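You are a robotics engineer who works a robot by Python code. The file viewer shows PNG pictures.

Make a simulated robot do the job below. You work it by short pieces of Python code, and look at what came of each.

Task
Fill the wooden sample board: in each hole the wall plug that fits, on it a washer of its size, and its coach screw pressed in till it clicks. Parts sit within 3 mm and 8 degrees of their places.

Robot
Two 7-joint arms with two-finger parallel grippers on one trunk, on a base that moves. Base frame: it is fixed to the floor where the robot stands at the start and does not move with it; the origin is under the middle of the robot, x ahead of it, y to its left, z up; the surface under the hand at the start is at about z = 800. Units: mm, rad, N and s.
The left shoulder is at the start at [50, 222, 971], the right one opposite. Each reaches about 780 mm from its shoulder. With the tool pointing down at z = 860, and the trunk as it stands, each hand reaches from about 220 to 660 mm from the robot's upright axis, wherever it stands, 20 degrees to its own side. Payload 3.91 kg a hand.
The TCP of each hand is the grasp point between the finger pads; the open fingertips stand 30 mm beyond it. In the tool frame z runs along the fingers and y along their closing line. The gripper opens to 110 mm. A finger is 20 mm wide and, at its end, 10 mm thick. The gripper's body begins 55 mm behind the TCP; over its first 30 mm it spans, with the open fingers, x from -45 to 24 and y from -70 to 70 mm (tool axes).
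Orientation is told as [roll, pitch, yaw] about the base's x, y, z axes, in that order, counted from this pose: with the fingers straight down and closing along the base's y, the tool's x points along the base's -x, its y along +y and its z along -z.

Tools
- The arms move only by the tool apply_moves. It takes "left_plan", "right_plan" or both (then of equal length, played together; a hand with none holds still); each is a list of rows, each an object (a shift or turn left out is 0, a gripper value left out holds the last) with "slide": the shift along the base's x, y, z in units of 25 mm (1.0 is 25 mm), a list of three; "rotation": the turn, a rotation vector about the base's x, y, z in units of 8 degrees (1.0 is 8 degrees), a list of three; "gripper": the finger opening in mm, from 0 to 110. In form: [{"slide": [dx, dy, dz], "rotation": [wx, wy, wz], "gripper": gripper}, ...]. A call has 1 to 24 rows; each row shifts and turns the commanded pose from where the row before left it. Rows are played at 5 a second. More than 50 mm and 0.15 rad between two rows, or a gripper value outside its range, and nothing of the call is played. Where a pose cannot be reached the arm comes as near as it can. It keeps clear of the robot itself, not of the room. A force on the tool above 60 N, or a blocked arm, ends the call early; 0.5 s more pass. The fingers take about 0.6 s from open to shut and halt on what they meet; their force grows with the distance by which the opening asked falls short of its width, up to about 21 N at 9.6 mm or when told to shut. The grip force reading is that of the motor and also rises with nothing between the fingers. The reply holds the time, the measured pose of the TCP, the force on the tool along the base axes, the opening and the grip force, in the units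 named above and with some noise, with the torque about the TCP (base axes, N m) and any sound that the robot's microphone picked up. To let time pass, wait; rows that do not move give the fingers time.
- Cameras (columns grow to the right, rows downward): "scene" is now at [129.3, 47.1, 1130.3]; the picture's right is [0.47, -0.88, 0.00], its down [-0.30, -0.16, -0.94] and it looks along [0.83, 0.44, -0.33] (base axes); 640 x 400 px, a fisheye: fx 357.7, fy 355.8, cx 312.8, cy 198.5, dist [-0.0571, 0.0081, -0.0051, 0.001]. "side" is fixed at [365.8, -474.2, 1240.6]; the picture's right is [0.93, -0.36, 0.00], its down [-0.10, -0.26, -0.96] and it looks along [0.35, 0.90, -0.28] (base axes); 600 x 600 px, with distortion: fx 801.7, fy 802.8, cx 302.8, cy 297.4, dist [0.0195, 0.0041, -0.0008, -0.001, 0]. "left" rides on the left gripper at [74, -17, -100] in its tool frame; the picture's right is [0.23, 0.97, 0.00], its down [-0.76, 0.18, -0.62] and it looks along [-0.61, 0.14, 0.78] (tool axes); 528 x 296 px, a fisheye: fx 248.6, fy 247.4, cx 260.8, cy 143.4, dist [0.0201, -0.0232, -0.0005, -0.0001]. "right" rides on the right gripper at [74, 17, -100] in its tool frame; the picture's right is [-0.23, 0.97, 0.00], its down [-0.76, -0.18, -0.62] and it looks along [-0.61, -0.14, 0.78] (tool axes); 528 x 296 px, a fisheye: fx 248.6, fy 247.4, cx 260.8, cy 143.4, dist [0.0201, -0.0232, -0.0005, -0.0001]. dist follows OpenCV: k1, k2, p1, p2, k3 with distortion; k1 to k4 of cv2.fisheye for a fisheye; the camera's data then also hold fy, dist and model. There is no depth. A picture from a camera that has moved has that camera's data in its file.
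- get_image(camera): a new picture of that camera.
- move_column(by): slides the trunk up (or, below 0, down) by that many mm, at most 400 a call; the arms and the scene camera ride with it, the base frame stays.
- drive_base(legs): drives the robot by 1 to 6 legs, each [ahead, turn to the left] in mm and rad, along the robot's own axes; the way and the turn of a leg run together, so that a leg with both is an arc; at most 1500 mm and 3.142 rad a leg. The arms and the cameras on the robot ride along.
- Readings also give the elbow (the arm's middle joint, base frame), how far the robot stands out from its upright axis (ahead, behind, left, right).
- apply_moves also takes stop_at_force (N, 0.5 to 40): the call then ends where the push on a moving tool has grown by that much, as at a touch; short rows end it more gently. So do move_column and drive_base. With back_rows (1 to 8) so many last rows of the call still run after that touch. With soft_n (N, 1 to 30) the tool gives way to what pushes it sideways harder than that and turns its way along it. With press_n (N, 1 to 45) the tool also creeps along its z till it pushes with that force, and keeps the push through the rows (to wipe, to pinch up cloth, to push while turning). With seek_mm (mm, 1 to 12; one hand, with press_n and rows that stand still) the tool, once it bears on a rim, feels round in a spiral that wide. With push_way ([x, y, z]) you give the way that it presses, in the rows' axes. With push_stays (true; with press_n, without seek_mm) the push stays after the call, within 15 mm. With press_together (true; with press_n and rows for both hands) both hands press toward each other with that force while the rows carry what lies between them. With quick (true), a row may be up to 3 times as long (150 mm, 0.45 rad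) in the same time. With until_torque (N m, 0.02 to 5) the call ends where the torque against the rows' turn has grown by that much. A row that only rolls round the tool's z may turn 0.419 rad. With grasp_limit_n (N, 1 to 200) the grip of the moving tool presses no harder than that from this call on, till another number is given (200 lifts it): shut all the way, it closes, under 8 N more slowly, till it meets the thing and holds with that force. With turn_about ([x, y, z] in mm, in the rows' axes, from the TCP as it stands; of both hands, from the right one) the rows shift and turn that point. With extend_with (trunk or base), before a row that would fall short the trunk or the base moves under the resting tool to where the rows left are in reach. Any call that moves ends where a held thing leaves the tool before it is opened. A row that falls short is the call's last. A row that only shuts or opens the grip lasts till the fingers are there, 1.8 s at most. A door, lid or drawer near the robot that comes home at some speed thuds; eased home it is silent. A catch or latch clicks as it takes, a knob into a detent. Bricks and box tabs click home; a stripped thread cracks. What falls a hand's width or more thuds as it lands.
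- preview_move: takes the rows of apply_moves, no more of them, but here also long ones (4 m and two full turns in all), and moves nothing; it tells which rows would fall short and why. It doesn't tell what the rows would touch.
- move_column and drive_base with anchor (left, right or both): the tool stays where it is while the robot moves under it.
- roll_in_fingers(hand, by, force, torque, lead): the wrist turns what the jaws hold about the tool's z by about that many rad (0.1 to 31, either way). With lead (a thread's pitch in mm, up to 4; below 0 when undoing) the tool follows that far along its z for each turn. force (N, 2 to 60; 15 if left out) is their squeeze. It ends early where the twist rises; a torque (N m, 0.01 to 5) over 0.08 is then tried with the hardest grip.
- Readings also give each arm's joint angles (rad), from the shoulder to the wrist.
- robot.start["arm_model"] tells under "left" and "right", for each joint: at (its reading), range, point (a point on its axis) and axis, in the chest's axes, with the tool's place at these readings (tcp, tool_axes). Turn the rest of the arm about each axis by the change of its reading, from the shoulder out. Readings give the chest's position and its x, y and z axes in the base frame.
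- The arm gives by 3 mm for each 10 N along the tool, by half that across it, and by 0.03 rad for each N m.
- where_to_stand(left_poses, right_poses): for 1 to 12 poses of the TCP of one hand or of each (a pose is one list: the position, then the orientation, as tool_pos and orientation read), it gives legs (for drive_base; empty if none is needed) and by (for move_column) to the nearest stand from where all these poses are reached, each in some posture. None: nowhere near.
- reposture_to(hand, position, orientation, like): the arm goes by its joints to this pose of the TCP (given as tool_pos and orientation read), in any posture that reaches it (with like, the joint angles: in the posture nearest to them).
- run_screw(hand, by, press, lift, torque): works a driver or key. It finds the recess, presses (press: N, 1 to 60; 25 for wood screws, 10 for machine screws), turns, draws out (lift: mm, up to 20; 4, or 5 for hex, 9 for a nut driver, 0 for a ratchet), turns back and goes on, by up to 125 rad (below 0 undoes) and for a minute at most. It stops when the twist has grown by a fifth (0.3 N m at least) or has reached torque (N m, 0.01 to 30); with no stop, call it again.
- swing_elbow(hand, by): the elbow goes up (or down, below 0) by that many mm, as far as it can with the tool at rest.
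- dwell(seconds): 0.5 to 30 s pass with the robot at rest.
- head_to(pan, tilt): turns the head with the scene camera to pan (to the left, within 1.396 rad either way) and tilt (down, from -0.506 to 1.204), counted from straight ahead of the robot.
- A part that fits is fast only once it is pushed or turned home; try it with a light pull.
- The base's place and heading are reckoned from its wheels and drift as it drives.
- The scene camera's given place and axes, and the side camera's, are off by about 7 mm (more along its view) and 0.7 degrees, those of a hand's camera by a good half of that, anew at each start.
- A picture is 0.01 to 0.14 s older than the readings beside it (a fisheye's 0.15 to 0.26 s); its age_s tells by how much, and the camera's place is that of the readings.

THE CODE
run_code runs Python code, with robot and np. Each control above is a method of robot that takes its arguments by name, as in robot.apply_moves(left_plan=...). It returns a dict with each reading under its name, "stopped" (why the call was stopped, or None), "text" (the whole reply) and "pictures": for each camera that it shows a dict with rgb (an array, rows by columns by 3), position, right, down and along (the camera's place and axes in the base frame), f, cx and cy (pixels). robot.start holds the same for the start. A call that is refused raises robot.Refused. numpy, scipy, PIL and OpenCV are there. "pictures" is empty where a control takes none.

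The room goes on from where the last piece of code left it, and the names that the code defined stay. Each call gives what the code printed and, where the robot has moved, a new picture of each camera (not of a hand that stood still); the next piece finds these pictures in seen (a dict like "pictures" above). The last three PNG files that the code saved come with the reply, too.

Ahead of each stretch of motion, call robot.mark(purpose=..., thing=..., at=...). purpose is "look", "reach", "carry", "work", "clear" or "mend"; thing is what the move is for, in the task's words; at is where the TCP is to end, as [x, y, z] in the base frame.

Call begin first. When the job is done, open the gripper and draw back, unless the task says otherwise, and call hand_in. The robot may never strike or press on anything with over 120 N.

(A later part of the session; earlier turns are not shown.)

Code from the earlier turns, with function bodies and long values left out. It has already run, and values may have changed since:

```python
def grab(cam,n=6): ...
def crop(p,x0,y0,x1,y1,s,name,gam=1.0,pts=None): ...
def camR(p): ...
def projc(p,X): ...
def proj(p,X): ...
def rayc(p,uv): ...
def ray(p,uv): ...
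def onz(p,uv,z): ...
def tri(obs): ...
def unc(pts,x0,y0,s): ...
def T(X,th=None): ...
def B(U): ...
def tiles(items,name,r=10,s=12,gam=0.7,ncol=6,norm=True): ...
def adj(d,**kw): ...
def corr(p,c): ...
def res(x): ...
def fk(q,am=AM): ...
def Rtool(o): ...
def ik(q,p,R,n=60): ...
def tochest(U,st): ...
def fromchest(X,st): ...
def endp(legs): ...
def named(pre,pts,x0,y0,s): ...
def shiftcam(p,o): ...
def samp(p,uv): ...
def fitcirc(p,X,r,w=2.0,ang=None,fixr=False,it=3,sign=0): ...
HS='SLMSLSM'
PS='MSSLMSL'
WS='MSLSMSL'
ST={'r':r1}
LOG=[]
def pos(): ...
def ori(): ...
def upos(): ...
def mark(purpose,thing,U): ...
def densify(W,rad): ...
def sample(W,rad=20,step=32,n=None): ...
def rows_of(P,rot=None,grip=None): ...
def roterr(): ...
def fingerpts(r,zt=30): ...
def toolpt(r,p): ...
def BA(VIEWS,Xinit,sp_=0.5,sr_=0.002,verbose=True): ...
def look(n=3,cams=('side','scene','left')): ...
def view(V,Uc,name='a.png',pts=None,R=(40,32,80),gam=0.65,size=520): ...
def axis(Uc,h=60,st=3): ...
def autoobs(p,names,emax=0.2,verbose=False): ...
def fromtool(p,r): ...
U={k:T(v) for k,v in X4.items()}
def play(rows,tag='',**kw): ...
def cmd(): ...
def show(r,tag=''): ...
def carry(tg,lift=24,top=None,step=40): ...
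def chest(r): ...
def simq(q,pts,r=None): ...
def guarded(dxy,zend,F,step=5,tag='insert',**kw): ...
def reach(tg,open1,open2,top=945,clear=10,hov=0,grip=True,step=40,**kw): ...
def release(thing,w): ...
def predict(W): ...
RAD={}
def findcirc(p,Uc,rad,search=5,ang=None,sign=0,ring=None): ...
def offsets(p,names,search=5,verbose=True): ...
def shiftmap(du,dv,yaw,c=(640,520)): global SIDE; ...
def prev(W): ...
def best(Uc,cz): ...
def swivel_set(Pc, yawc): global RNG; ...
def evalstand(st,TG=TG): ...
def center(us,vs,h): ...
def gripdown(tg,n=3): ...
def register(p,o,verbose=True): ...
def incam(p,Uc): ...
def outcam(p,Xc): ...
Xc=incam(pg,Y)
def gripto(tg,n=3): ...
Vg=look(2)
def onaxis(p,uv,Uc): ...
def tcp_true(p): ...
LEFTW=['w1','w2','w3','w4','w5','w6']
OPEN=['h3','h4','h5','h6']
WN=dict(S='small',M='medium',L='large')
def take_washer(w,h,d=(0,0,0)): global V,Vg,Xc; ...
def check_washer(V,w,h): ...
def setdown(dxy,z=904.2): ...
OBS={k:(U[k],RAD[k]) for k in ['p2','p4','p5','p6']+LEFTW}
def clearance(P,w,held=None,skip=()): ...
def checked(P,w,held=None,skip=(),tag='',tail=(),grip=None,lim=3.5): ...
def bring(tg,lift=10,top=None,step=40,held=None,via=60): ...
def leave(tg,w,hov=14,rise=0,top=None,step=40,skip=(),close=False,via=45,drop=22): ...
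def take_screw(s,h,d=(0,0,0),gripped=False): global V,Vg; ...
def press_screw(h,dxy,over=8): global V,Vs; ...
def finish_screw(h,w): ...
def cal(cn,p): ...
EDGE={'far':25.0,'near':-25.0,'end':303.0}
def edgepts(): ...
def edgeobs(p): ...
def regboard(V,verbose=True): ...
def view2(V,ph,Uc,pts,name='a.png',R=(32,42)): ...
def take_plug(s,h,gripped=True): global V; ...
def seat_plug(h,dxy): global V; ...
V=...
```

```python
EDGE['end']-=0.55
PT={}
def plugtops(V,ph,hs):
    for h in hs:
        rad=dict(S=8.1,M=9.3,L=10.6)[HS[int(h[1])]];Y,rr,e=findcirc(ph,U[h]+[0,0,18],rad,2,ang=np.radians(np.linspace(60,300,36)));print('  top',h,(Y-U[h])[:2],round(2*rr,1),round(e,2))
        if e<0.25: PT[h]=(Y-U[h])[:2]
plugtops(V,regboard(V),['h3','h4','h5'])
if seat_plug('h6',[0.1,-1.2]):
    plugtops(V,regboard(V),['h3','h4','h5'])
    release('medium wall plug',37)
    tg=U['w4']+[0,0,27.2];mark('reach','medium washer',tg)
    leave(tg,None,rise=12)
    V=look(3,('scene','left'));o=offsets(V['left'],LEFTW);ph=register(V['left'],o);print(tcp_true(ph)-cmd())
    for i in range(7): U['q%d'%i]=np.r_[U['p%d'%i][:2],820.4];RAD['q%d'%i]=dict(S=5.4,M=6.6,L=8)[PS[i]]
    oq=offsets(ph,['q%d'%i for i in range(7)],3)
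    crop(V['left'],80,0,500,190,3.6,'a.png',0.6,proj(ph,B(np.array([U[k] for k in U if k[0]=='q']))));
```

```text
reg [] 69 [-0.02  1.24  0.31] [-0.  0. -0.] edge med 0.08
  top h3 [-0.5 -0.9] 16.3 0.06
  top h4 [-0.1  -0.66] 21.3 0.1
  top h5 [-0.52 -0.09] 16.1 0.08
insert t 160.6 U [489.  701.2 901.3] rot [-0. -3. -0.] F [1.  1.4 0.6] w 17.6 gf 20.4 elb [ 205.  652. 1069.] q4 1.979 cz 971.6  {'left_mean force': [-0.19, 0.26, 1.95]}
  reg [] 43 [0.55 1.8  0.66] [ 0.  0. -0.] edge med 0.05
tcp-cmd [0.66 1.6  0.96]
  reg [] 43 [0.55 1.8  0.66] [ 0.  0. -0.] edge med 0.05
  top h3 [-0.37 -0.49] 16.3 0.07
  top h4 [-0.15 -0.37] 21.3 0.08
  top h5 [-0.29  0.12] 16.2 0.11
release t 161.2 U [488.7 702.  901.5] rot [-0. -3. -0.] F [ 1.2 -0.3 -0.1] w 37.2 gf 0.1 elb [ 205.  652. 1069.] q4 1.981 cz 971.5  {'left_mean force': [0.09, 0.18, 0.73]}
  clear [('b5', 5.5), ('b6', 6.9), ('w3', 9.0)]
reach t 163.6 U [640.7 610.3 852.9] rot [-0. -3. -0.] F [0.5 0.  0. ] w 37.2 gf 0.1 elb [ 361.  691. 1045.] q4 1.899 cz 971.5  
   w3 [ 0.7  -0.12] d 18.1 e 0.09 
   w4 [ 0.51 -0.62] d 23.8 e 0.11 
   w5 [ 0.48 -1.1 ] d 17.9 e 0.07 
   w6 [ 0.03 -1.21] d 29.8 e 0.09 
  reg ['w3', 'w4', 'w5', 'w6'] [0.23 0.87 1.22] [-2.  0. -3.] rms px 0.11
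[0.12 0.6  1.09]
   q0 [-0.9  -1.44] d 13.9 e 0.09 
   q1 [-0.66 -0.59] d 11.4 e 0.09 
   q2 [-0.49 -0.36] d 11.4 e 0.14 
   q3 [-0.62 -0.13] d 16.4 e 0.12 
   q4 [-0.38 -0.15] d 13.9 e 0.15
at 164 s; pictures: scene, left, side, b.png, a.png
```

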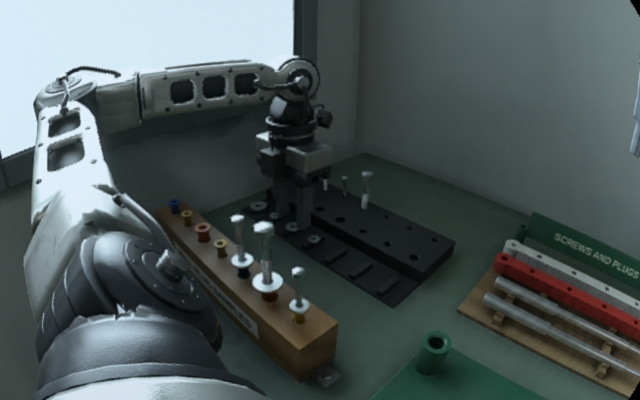

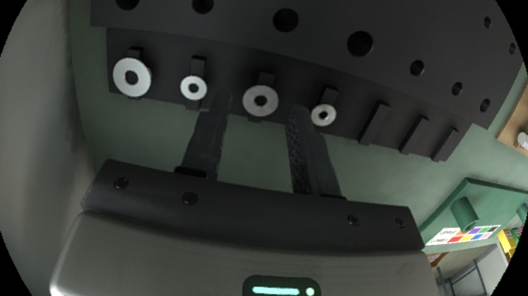

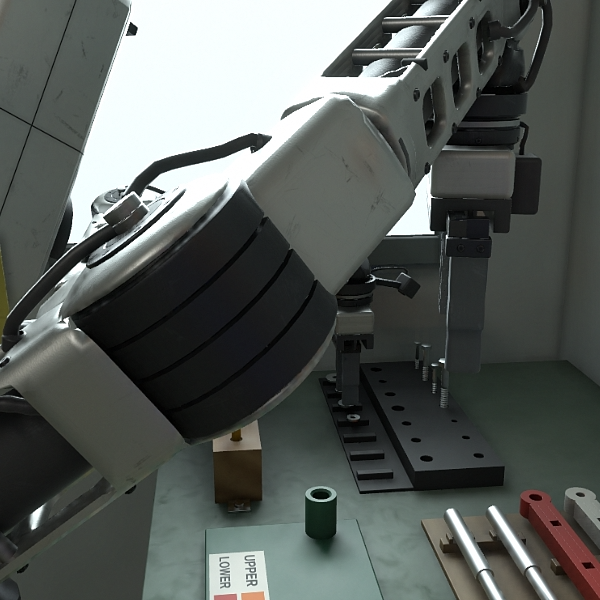

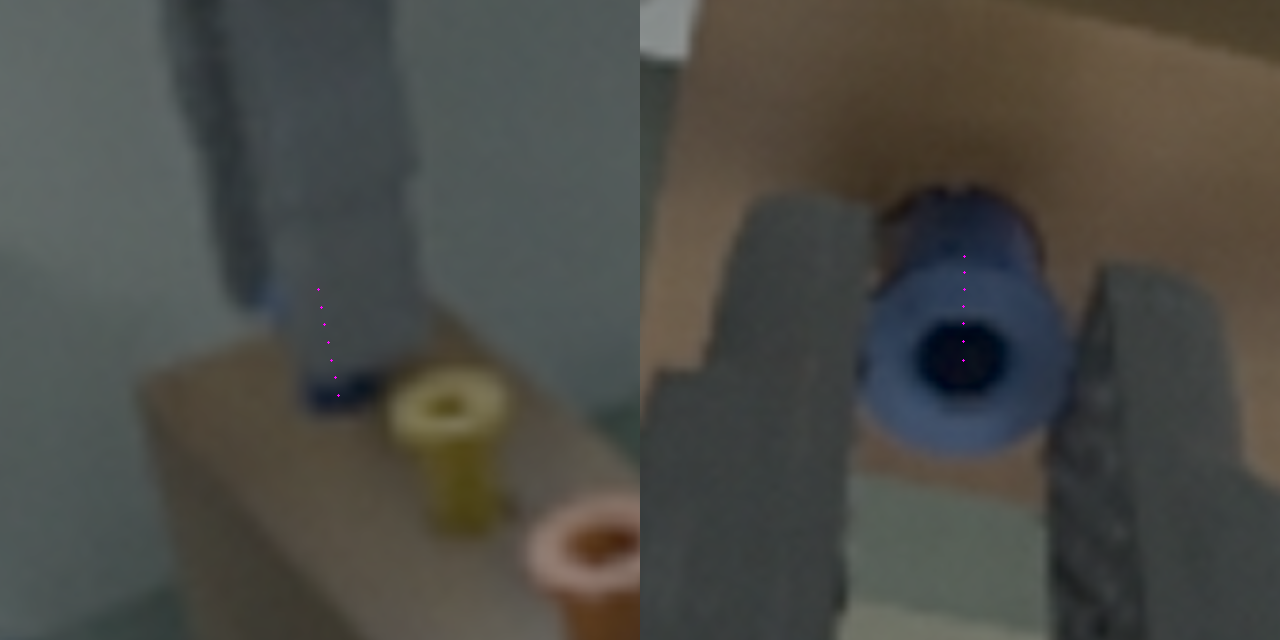

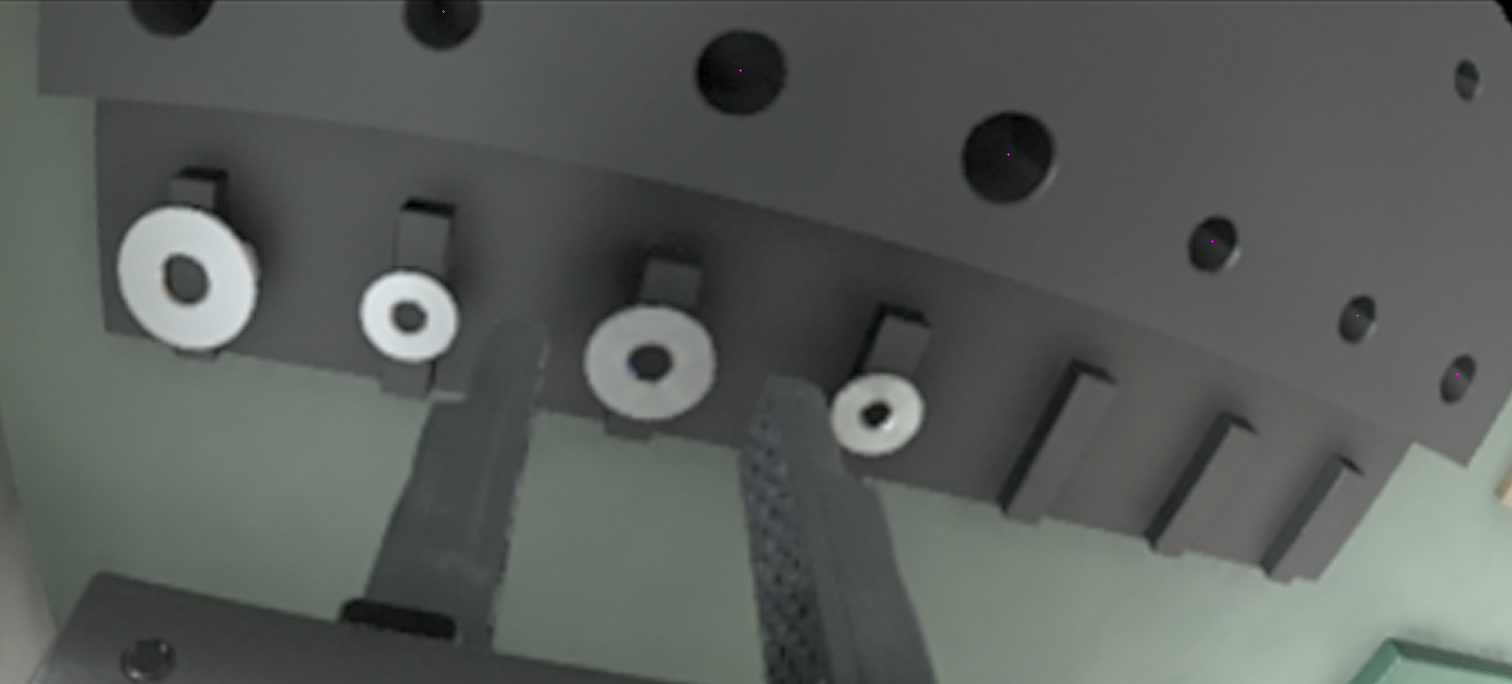

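```python
for i in range(7):
    U['q%d'%i]=U['q%d'%i]+[[-.9,-1.4,0],[-.66,-.6,0],[-.5,-.36,0],[-.6,-.13,0],[-.4,-.15,0],[-.4,0,0],[-.5,0,0]][i];RAD['q%d'%i]=dict(S=5.7,M=6.95,L=8.2)[PS[i]]
EXTRA=['q1','q2','q3','q4','q5']
for i in (3,4,5):
    U['t%d'%i]=U['h%d'%i]+np.r_[PT['h%d'%i],18];RAD['t%d'%i]=dict(S=8.1,M=9.3,L=10.6)[HS[i]];OPEN.append('t%d'%i)
PT['h6']=np.zeros(2)
BIAS={'h3':np.array([0,0.2]),'h4':np.array([0.1,0.7]),'h5':np.array([0.7,0.8]),'h6':np.array([0.5,1.6])}
def take_washer(w,h,d=(0,0,0),gripped=False):
    global Xc,Vg,V
    sz=WS[int(w[1])];assert sz==HS[int(h[1])];nm=WN[sz]+' washer'
    if not gripped: gripto(U[w]+[0,0,27.2]+np.array(d))
    r=ST['r'];LEFTW.remove(w);OBS.pop(w);ST['gz']=cmd()[2]-U[w][2]
    if 't'+h[1] in OPEN: OPEN.remove('t'+h[1])
    Vg=look(3,('left',));o=offsets(Vg['left'],LEFTW+EXTRA,3,verbose=False);pg=register(Vg['left'],o)
    Y,rr,e=findcirc(pg,U[w],RAD[w],3);print('in hand',Y-U[w],rr,e,tcp_true(pg)-cmd(),tcp_true(pg)-Y);Xc=incam(pg,Y)
    if abs(r['left_grip_width']-(2*RAD[w]-1.3))>1.5: print('BAD GRIP');return
    tg=np.r_[U[h][:2]+PT[h]+(tcp_true(pg)-Y)[:2]-BIAS[h],878+ST['gz']+7]
    mark('carry',nm,tg-[0,0,8]);bring(tg,held=(RAD[w],31))
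    V=look(3,('scene','left'));return check_washer(V,w,h)
def check_washer(V,w,h,name='a.png'):
    ph=regboard(V);Yh=outcam(ph,Xc);Y2,rr,e=findcirc(ph,Yh,RAD[w],1.5);c=U[h]+np.r_[PT[h],0]
    print('washer rel. plug',Yh-c,Y2-c,round(rr,2),round(e,2),'tcp-cmd',tcp_true(ph)-cmd())
    view2(V,ph,c+[0,0,22],axis(c,31,3),name);return Yh-c
e=take_washer('w4','h6',(0,-0.4,0))
```

```text
grip t 165.0 U [640.2 610.  838.8] rot [ 0. -2.  1.] F [ 0.2 -1.1  0. ] w 23.1 gf 21.5 elb [ 361.  691. 1045.] q4 1.911 cz 971.5  
  reg ['w3', 'w5', 'w6', 'q1', 'q2', 'q3', 'q4'] [ 0.45  0.81 -1.17] [-2. -0. -4.] rms px 0.13
in hand [-0.12  0.3   0.  ] 12.041668103641124 0.1446800024761799 [-0.05  0.73 -1.45] [ 0.07  0.03 25.75]
  clear [('b6', 5.2), ('b5', 12.2), ('w3', 14.9)]
carry t 167.5 U [489.8 701.3 913.6] rot [ 0. -4.  1.] F [ 0.3 -0.1  0.4] w 23.1 gf 21.1 elb [ 207.  653. 1069.] q4 1.963 cz 970.3  {'left_mean force': [0.01, 0.09, -0.13]}
  reg ['t3', 't4', 't5'] 50 [ 0.39  0.76 -1.14] [ 0.  1. -2.] edge med 0.10
washer rel. plug [ 1.11 -0.4  29.82] [ 1.09 -0.77 29.82] 11.82 0.23 tcp-cmd [1.59 1.13 0.33]
at 168 s; pictures: scene, left, side, a.png
```

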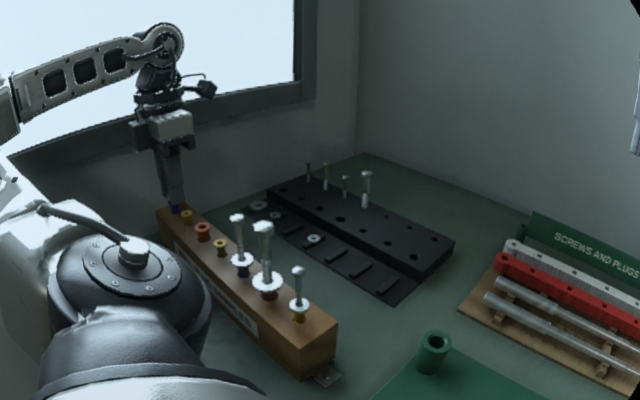

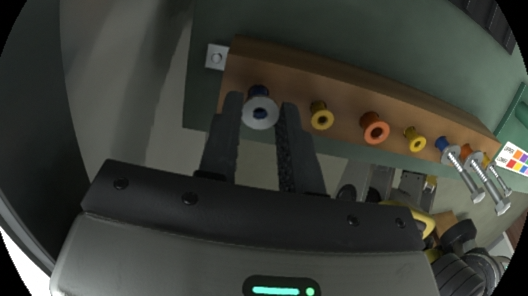

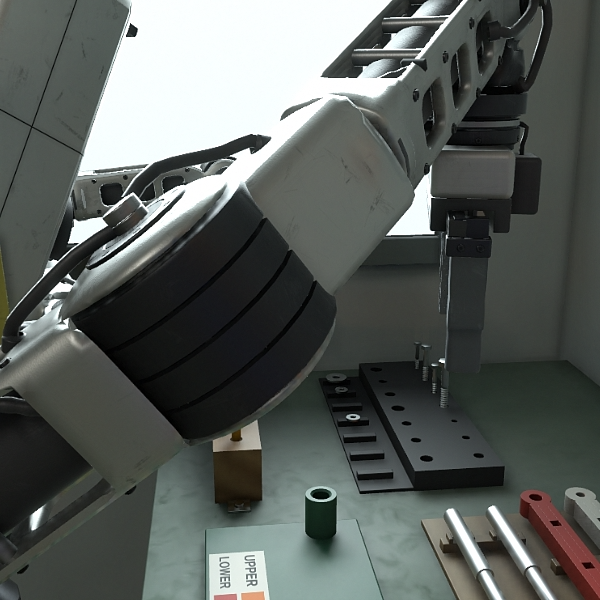

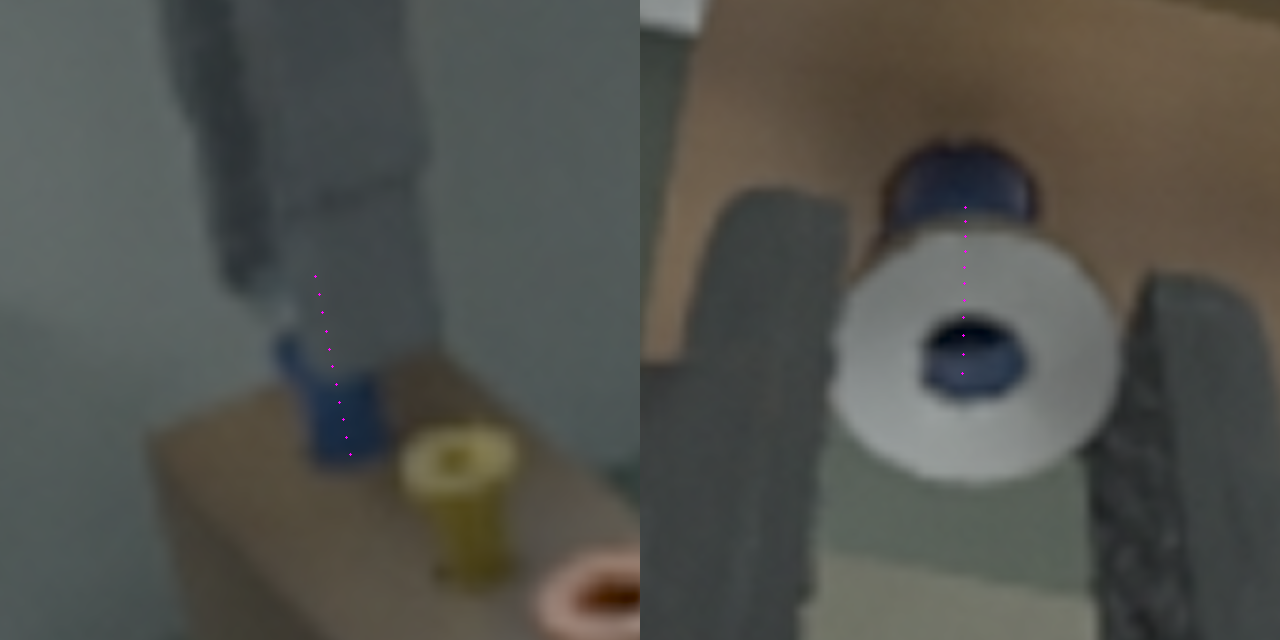

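```python
def place_washer(w,h,dxy,dz):
    global V
    r=setdown(np.array(dxy),cmd()[2]-dz)
    V=look(3,('scene','left'));e=check_washer(V,w,h,'b.png');OBS['b'+h[1]]=(U[h]+[0,0,21],RAD[w])
    return np.hypot(*e[:2])<1.3 and e[2]<22.5
if place_washer('w4','h6',[-1.0,0.9],9.2):
    release('medium washer',32)
    tg=U['w5']+[0,-0.6,29.0];mark('reach','small washer',tg)
    leave(tg,None,rise=12,hov=12,close=True,skip=('w5',))
    e=take_washer('w5','h5',gripped=True)
```

```text
set t 168.7 U [487.4 701.1 904.4] rot [ 0. -4.  1.] F [-0.1 -0.4  3.9] w 23.1 gf 21.4 elb [ 203.  655. 1066.] q4 1.976 cz 970.3  {'left_mean force': [-0.13, -0.58, 3.57]}
  reg ['t3', 't4', 't5'] 46 [1.29 1.65 0.22] [ 1.  1. -1.] edge med 0.07
washer rel. plug [-0.26  0.31 21.94] [-0.25 -0.04 21.94] 11.85 0.24 tcp-cmd [1.22 0.94 1.66]
release t 169.3 U [486.9 701.5 903. ] rot [ 0. -4.  1.] F [ 0.4 -0.5 -0.1] w 32.1 gf 0.0 elb [ 203.  655. 1066.] q4 1.979 cz 970.2  {'left_mean force': [0.11, -0.35, 1.85]}
  clear [('b6', 3.3), ('w6', 5.3), ('b5', 8.6)]
reach t 172.2 U [641.2 655.2 841. ] rot [ 0. -4.  1.] F [0.  0.2 0. ] w 17.1 gf 21.0 elb [ 353.  693. 1041.] q4 1.787 cz 971.7  {'left_mean force': [0.09, -0.09, -0.27]}
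  reg ['w3', 'w6', 'q1', 'q2', 'q3', 'q4', 'q5'] [ 0.26  0.72 -1.72] [-3.  0. -4.] rms px 0.11
in hand [-0.21 -1.19  0.  ] 8.973943949315613 0.21009802034750305 [ 0.58 -0.08 -1.45] [ 0.79  0.51 27.55]
  clear [('b5', 7.0), ('w6', 12.8), ('b6', 15.3)]
carry t 174.7 U [489.  656.2 913.3] rot [ 0. -4.  1.] F [-0.5 -0.3 -0.1] w 17.1 gf 20.9 elb [ 202.  651. 1071.] q4 2.115 cz 971.3  {'left_mean force': [0.1, 0.43, -0.27]}
  reg ['t3', 't4'] 58 [0.41 0.85 0.88] [-2. -0. -2.] edge med 0.11
washer rel. plug [ 0.15 -0.53 29.62] [ 0.04 -0.47 29.62] 8.78 0.16 tcp-cmd [0.84 0.25 0.21]
at 175 s; pictures: scene, left, side, b.png, a.png
```

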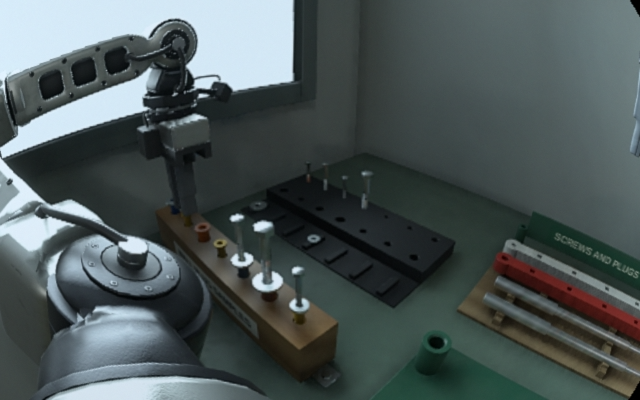

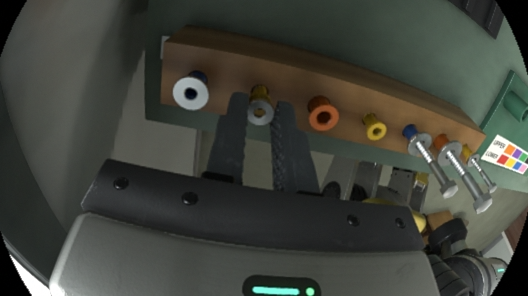

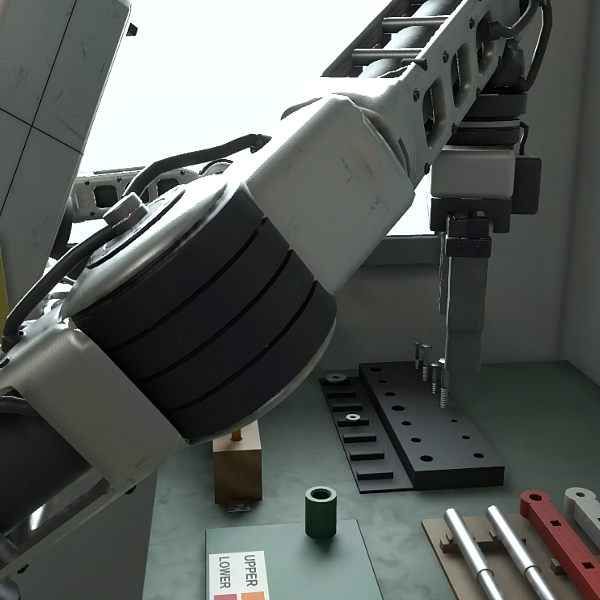

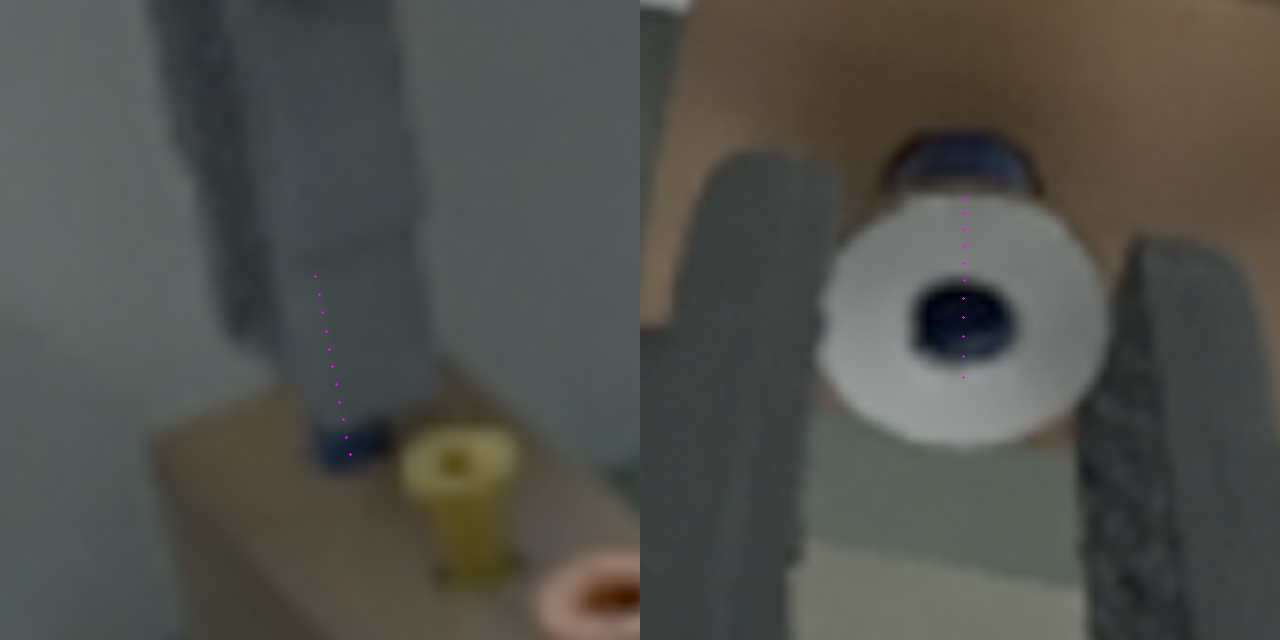

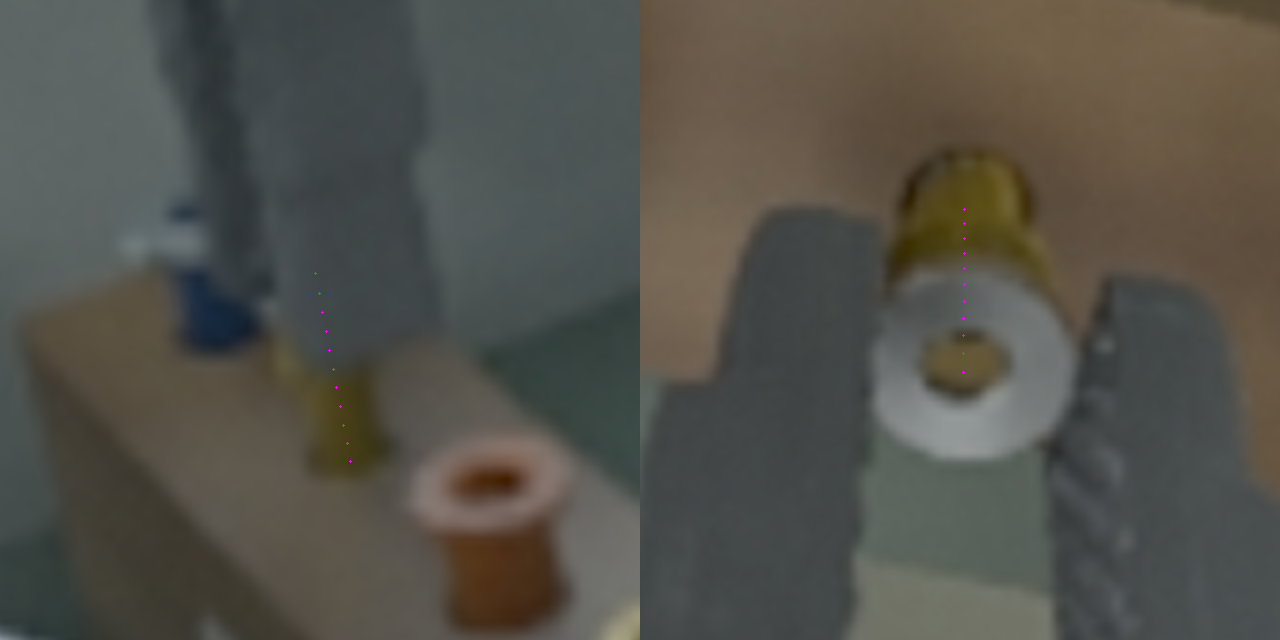

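```python
ok=place_washer('w5','h5',[-0.1,0.4],8.5);print(ok)
for tag,l in LOG[-22:]:
    c,Rc=chest(l);el=Rc.T@(np.array(l['left_elbow'])-c)
    if tag in('reach','grip'): print(tag,T(l['left_tool_pos']).round(),T(l['left_elbow']).round(),round(l['stands out'][2]-el[1]),l['left_joint angles'])
predict([upos()+[45,0,20],U['w6']+[0,0,100],U['w6']+[0,0,27]])
predict([upos()+[45,0,20],U['s6']+[0,0,70],U['s6']+[0,0,24]])
crop(V['left'],0,0,200,296,3,'a.png',0.5,proj(V['left'],B(np.array([[u,v,z] for u in range(380,660,8) for v,z in[(777,955),(777,997),(793,997)]]))));
```

```text
set t 175.9 U [488.9 658.  908.3] rot [-1. -5.  1.] F [ 0.9 -0.7  6.5] w 17.1 gf 21.0 elb [ 200.  650. 1067.] q4 2.122 cz 971.3  {'left_mean force': [-0.36, -0.66, 5.96]}
  reg ['t3', 't4'] 56 [-0.01 -0.1  -1.02] [-3. -0. -1.] edge med 0.09
washer rel. plug [-0.4   0.16 22.73] [-0.52  0.23 22.73] 8.79 0.21 tcp-cmd [0.36 0.59 1.82]
False
reach [698. 702. 915.] [ 413.  674. 1069.] 157 [0.134, 1.913, -0.127, 1.326, -1.244, 1.663, -0.03]
grip [699. 702. 899.] [ 409.  678. 1064.] 155 [0.159, 1.888, -0.168, 1.347, -1.265, 1.635, -0.021]
reach [699. 657. 879.] [ 413.  683. 1043.] 105 [0.222, 1.819, -0.168, 1.527, -1.332, 1.637, 0.161]
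reach [698. 611. 888.] [ 415.  677. 1057.] 65 [0.098, 1.864, -0.026, 1.637, -1.274, 1.62, 0.3]
reach [641. 610. 853.] [ 361.  691. 1045.] 58 [0.731, 1.902, -0.698, 1.899, -1.321, 1.545, 0.353]
grip [640. 610. 839.] [ 361.  691. 1045.] 58 [0.724, 1.904, -0.737, 1.911, -1.333, 1.499, 0.354]
reach [641. 655. 841.] [ 353.  693. 1041.] 92 [0.784, 1.927, -0.827, 1.787, -1.33, 1.504, 0.195]
  pred [534. 658. 928.] [ 249.  668. 1075.] max 668.0 q2 2.28 q4 1.98 err 0.0001
  pred [641. 702. 912.] [ 359.  691. 1043.] max 691.0 q2 1.90 q4 1.55 err 0.0001
  pred [641. 702. 839.] [ 353.  692. 1041.] max 692.0 q2 1.92 q4 1.63 err 0.0001
  pred [534. 658. 928.] [ 249.  668. 1075.] max 668.0 q2 2.28 q4 1.98 err 0.0001
  pred [759. 702. 928.] [ 480.  639. 1084.] max 690.0 q2 2.02 q4 0.96 err 0.0001
  pred [759. 702. 882.] [ 475.  649. 1066.] max 649.0 q2 1.96 q4 1.04 err 0.0000
at 176 s; pictures: scene, left, side, b.png, a.png
```

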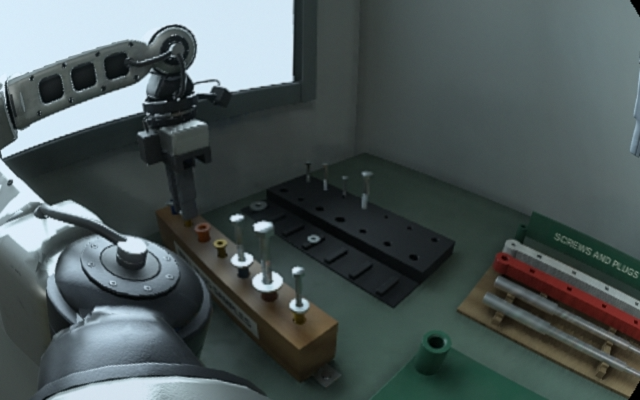

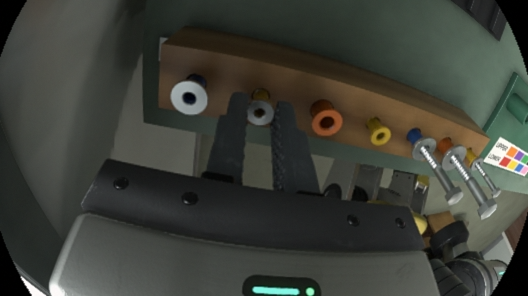

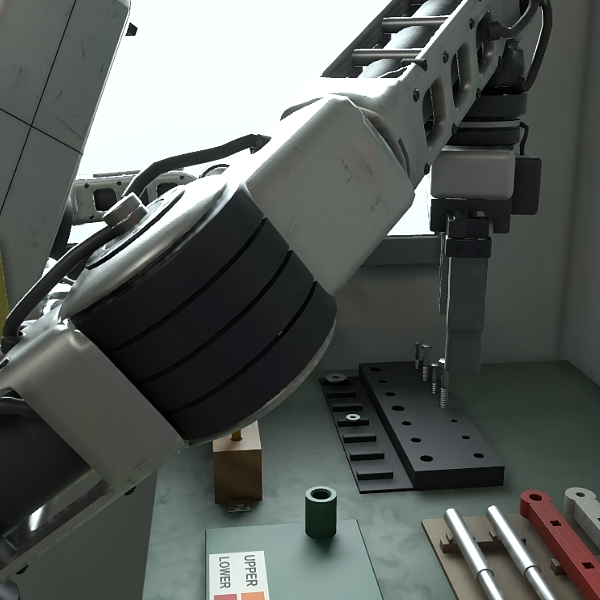

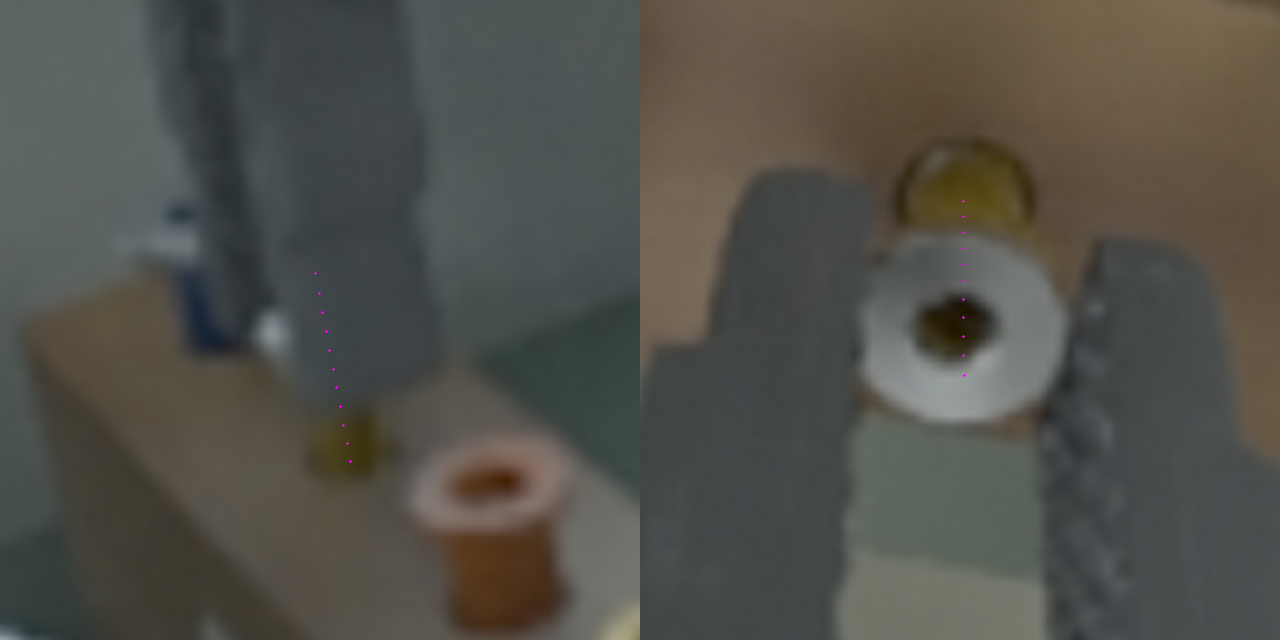

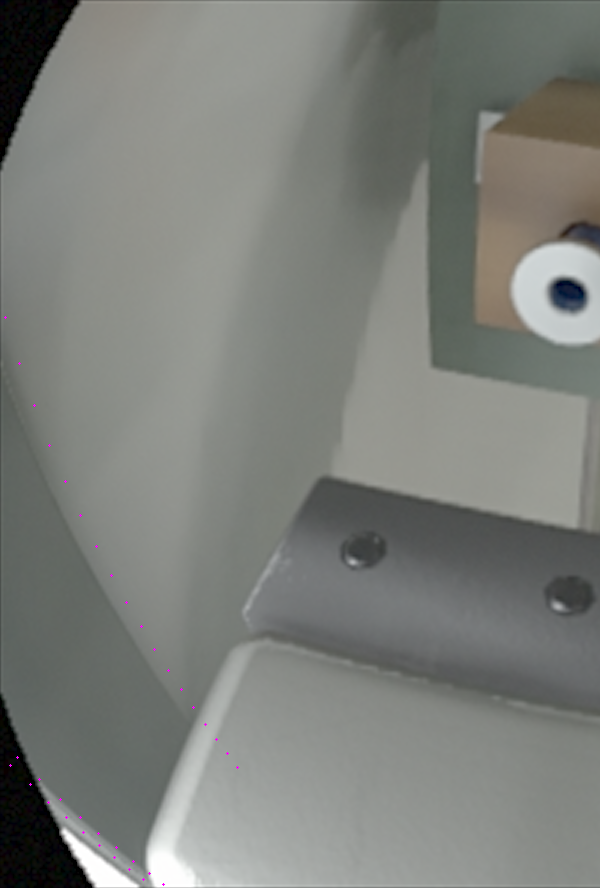

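```python
a=cmd();mark('clear','small washer',a+[0,0,1.5])
play(rows_of(np.array([a,a+[0,0,1.5]]))+[{'gripper':32}],'release')
tg=U['w6']+[-0.3,-0.2,27.7];mark('reach','large washer',tg)
leave(tg,42,rise=14,hov=12,close=True,skip=('w6',))
e=take_washer('w6','h4',gripped=True)
ph=regboard(V)
for h,w in (('h5','w5'),('h6','w4')): print(h,findcirc(ph,U[h]+[0,0,21],RAD[w],3)[0]-U[h])
```

```text
release t 176.6 U [489.2 656.1 907. ] rot [-1. -5.  1.] F [ 0.4 -0.4  0.2] w 32.1 gf 0.0 elb [ 201.  651. 1065.] q4 2.122 cz 971.2  
  clear [('b6', 2.5), ('b4', 4.9), ('b5', 11.7)]
Traceback (most recent call last):
  File "code71", line 5, in <module>
    leave(tg,42,rise=14,hov=12,close=True,skip=('w6',))
    ~~~~~^^^^^^^^^^^^^^^^^^^^^^^^^^^^^^^^^^^^^^^^^^^^^^
  File "code55", line 32, in leave
    return checked(P,max(w or 0,ST['r']['left_grip_width']),None,skip,'reach',[{},{'gripper':0}] if close else [],{5:w} if w else None,lim=2.5)
  File "code55", line 18, in checked
    assert clearance(P,w,held,skip)>lim,'path too close'
           ^^^^^^^^^^^^^^^^^^^^^^^^^^^^
AssertionError: path too close
at 177 s; pictures: scene, left, side
```

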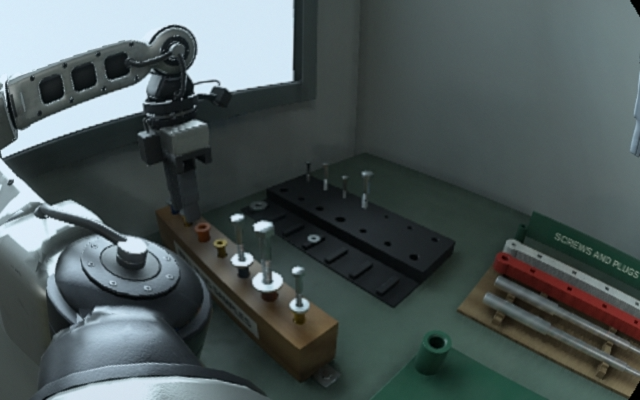

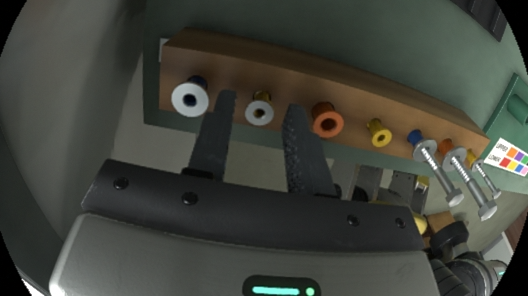

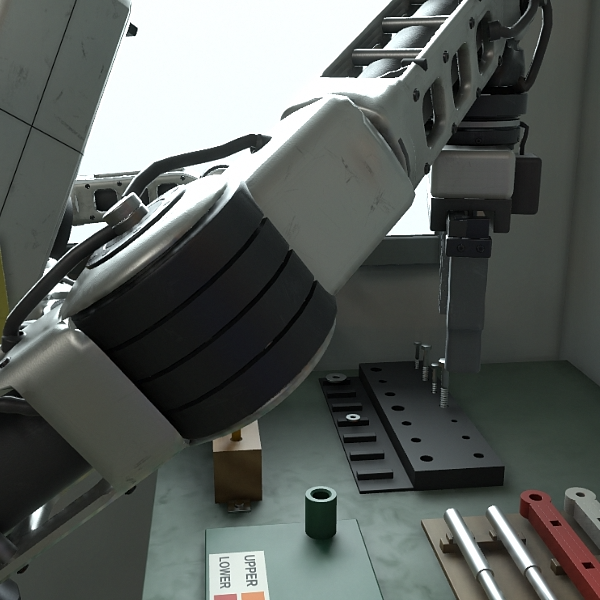

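```python
def checked(P,w,held=None,skip=(),tag='',tail=(),grip=None,lim=3.5):
    if grip: c=min(clearance(P[:6],ST['r']['left_grip_width'],held,skip),clearance(P[5:],w,held,skip))
    else: c=clearance(P,w,held,skip)
    assert c>lim,'path too close'
    rows=rows_of(P,grip=grip)+list(tail);t=robot.preview_move(left_plan=rows)['text'];assert t.startswith('every row'),t
    return play(rows,tag)
mark('reach','large washer',tg)
leave(tg,42,rise=14,hov=12,close=True,skip=('w6',))
e=take_washer('w6','h4',gripped=True)
ph=regboard(V)
for h,w in (('h5','w5'),('h6','w4')): print(h,findcirc(ph,U[h]+[0,0,21],RAD[w],3)[0]-U[h])
```

```text
clear [('b5', 6.7), ('b6', 7.4), ('b4', 9.8)]
  clear [('s5', 44.6), ('s6', 55.7), ('board', 66.5)]
reach t 179.5 U [640.3 701.1 841.1] rot [ 3. -7.  1.] F [ 0.5 -0.7 -0.1] w 29.1 gf 20.9 elb [ 352.  694. 1042.] q4 1.646 cz 972.1  {'left_mean force': [-0.26, -0.02, -0.4]}
  reg ['w3', 'q1', 'q2', 'q3', 'q4', 'q5'] [ 0.91  1.06 -2.78] [ 0.  1. -2.] rms px 0.11
in hand [-0.8  -0.46  0.  ] 15.128902163306332 0.12375269811491979 [ 0.16  0.1  -0.84] [ 0.66  0.36 26.86]
  clear [('b4', 5.6), ('b3', 10.0), ('b5', 13.2)]
carry t 182.0 U [489.8 610.8 914.4] rot [ 3. -7.  1.] F [-0.6 -0.2 -0.8] w 29.1 gf 21.3 elb [ 204.  654. 1069.] q4 2.255 cz 972.2  {'left_mean force': [-0.21, -0.31, -0.9]}
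  reg ['t3'] 64 [ 0.86 -0.34 -0.73] [-2.  0. -2.] edge med 0.09
washer rel. plug [ 1.38 -0.45 29.78] [ 1.6  -0.14 29.78] 15.17 0.25 tcp-cmd [1.45 0.31 1.01]
  reg ['t3'] 64 [ 0.86 -0.34 -0.73] [-2.  0. -2.] edge med 0.09
h5 [-0.7   1.97 21.  ]
h6 [-1.   0.4 21. ]
at 182 s; pictures: scene, left, side, a.png
```

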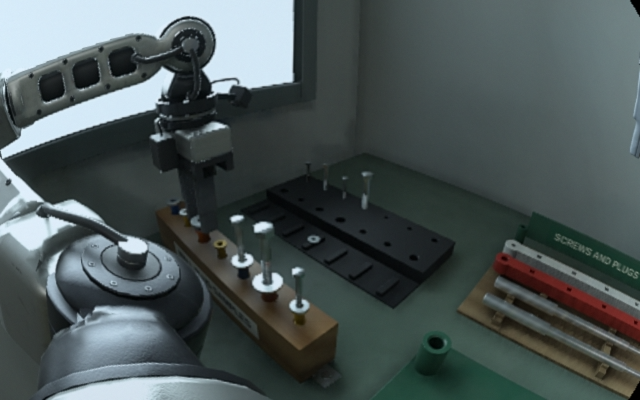

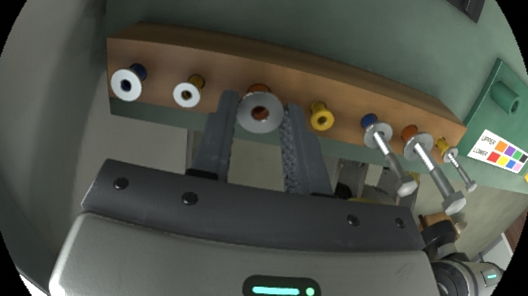

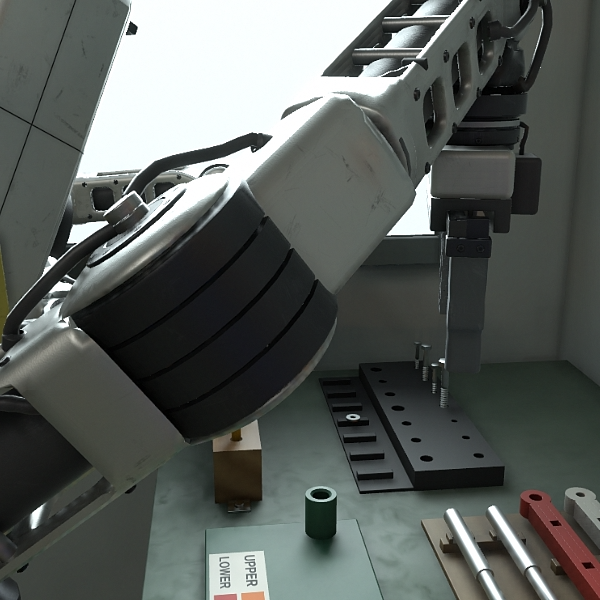

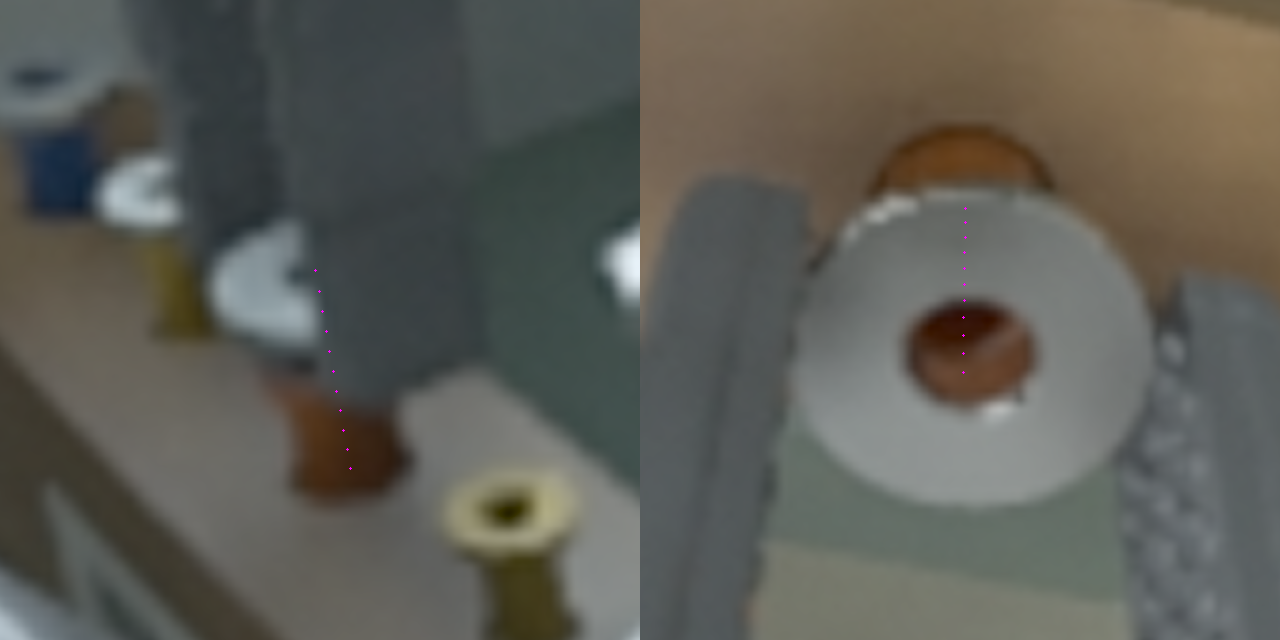

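```python
if place_washer('w6','h4',[-1.2,0.6],8.6):
    release('large washer',37)
    tg=U['w3']+[-0.3,-0.3,29.5];mark('reach','small washer',tg)
    leave(tg,30,rise=14,hov=12,close=True,skip=('w3',))
    BIAS['h3']=np.array([0.8,0.1])
    e=take_washer('w3','h3',gripped=True)
    ph=regboard(V)
    for h,w in (('h4','w6'),('h5','w5'),('h6','w4')): print(h,findcirc(ph,U[h]+[0,0,21],RAD[w],3)[0]-U[h])
```

```text
set t 183.2 U [489.5 611.1 905. ] rot [ 3. -7.  1.] F [ 0.2 -0.4  0.7] w 29.1 gf 21.0 elb [ 204.  653. 1064.] q4 2.269 cz 971.6  {'left_mean force': [0.23, 0.58, 0.92]}
  reg ['t3'] 60 [ 0.11  0.59 -0.01] [-1.  1. -1.] edge med 0.11
washer rel. plug [ 0.12  0.83 21.15] [ 0.37  1.11 21.15] 15.2 0.22 tcp-cmd [1.42 0.97 0.99]
release t 183.8 U [488.9 610.9 904.1] rot [ 3. -7.  1.] F [0.4 0.4 0.7] w 36.9 gf 0.0 elb [ 204.  653. 1064.] q4 2.271 cz 971.6  {'left_mean force': [0.11, -0.07, 0.49]}
  clear [('b4', 3.2), ('b3', 6.7), ('b5', 8.7)]
  clear [('s3', 34.3), ('s5', 46.9), ('c2', 49.8)]
reach t 186.7 U [640.4 565.1 841.4] rot [ 3. -4. -0.] F [-0.1  0.1 -0.8] w 17.1 gf 21.2 elb [ 383.  692. 1044.] q4 2.012 cz 971.2  {'left_mean force': [0.01, -0.22, 0.19]}
  reg ['q1', 'q2', 'q3'] [ 0.11 -0.5  -1.18] [-0. -0. -2.] rms px 0.06
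in hand [-0.22 -0.02  0.  ] 9.01715735126503 0.234280869883711 [ 0.15  0.41 -1.36] [ 0.08  0.12 28.14]
  clear [('b3', 7.4), ('b4', 12.6), ('c2', 13.5)]
carry t 189.4 U [488.3 564.2 915.1] rot [ 3. -4. -0.] F [-0.2  0.   0.4] w 17.1 gf 20.9 elb [ 214.  657. 1075.] q4 2.374 cz 971.2  {'left_mean force': [0.1, 0.06, -0.19]}
  reg [] 69 [-0.02 -0.07  0.11] [-1. -0.  0.] edge med 0.12
washer rel. plug [-0.02 -0.59 29.97] [-0.1  -1.97 29.97] 9.1 0.52 tcp-cmd [ 0.78 -0.48  0.7 ]
  reg [] 69 [-0.02 -0.07  0.11] [-1. -0.  0.] edge med 0.12
h4 [-0.07 -0.01 21.  ]
h5 [-0.72  1.56 21.  ]
h6 [-0.96 -0.06 21.  ]
at 189 s; pictures: scene, left, side, b.png, a.png
```

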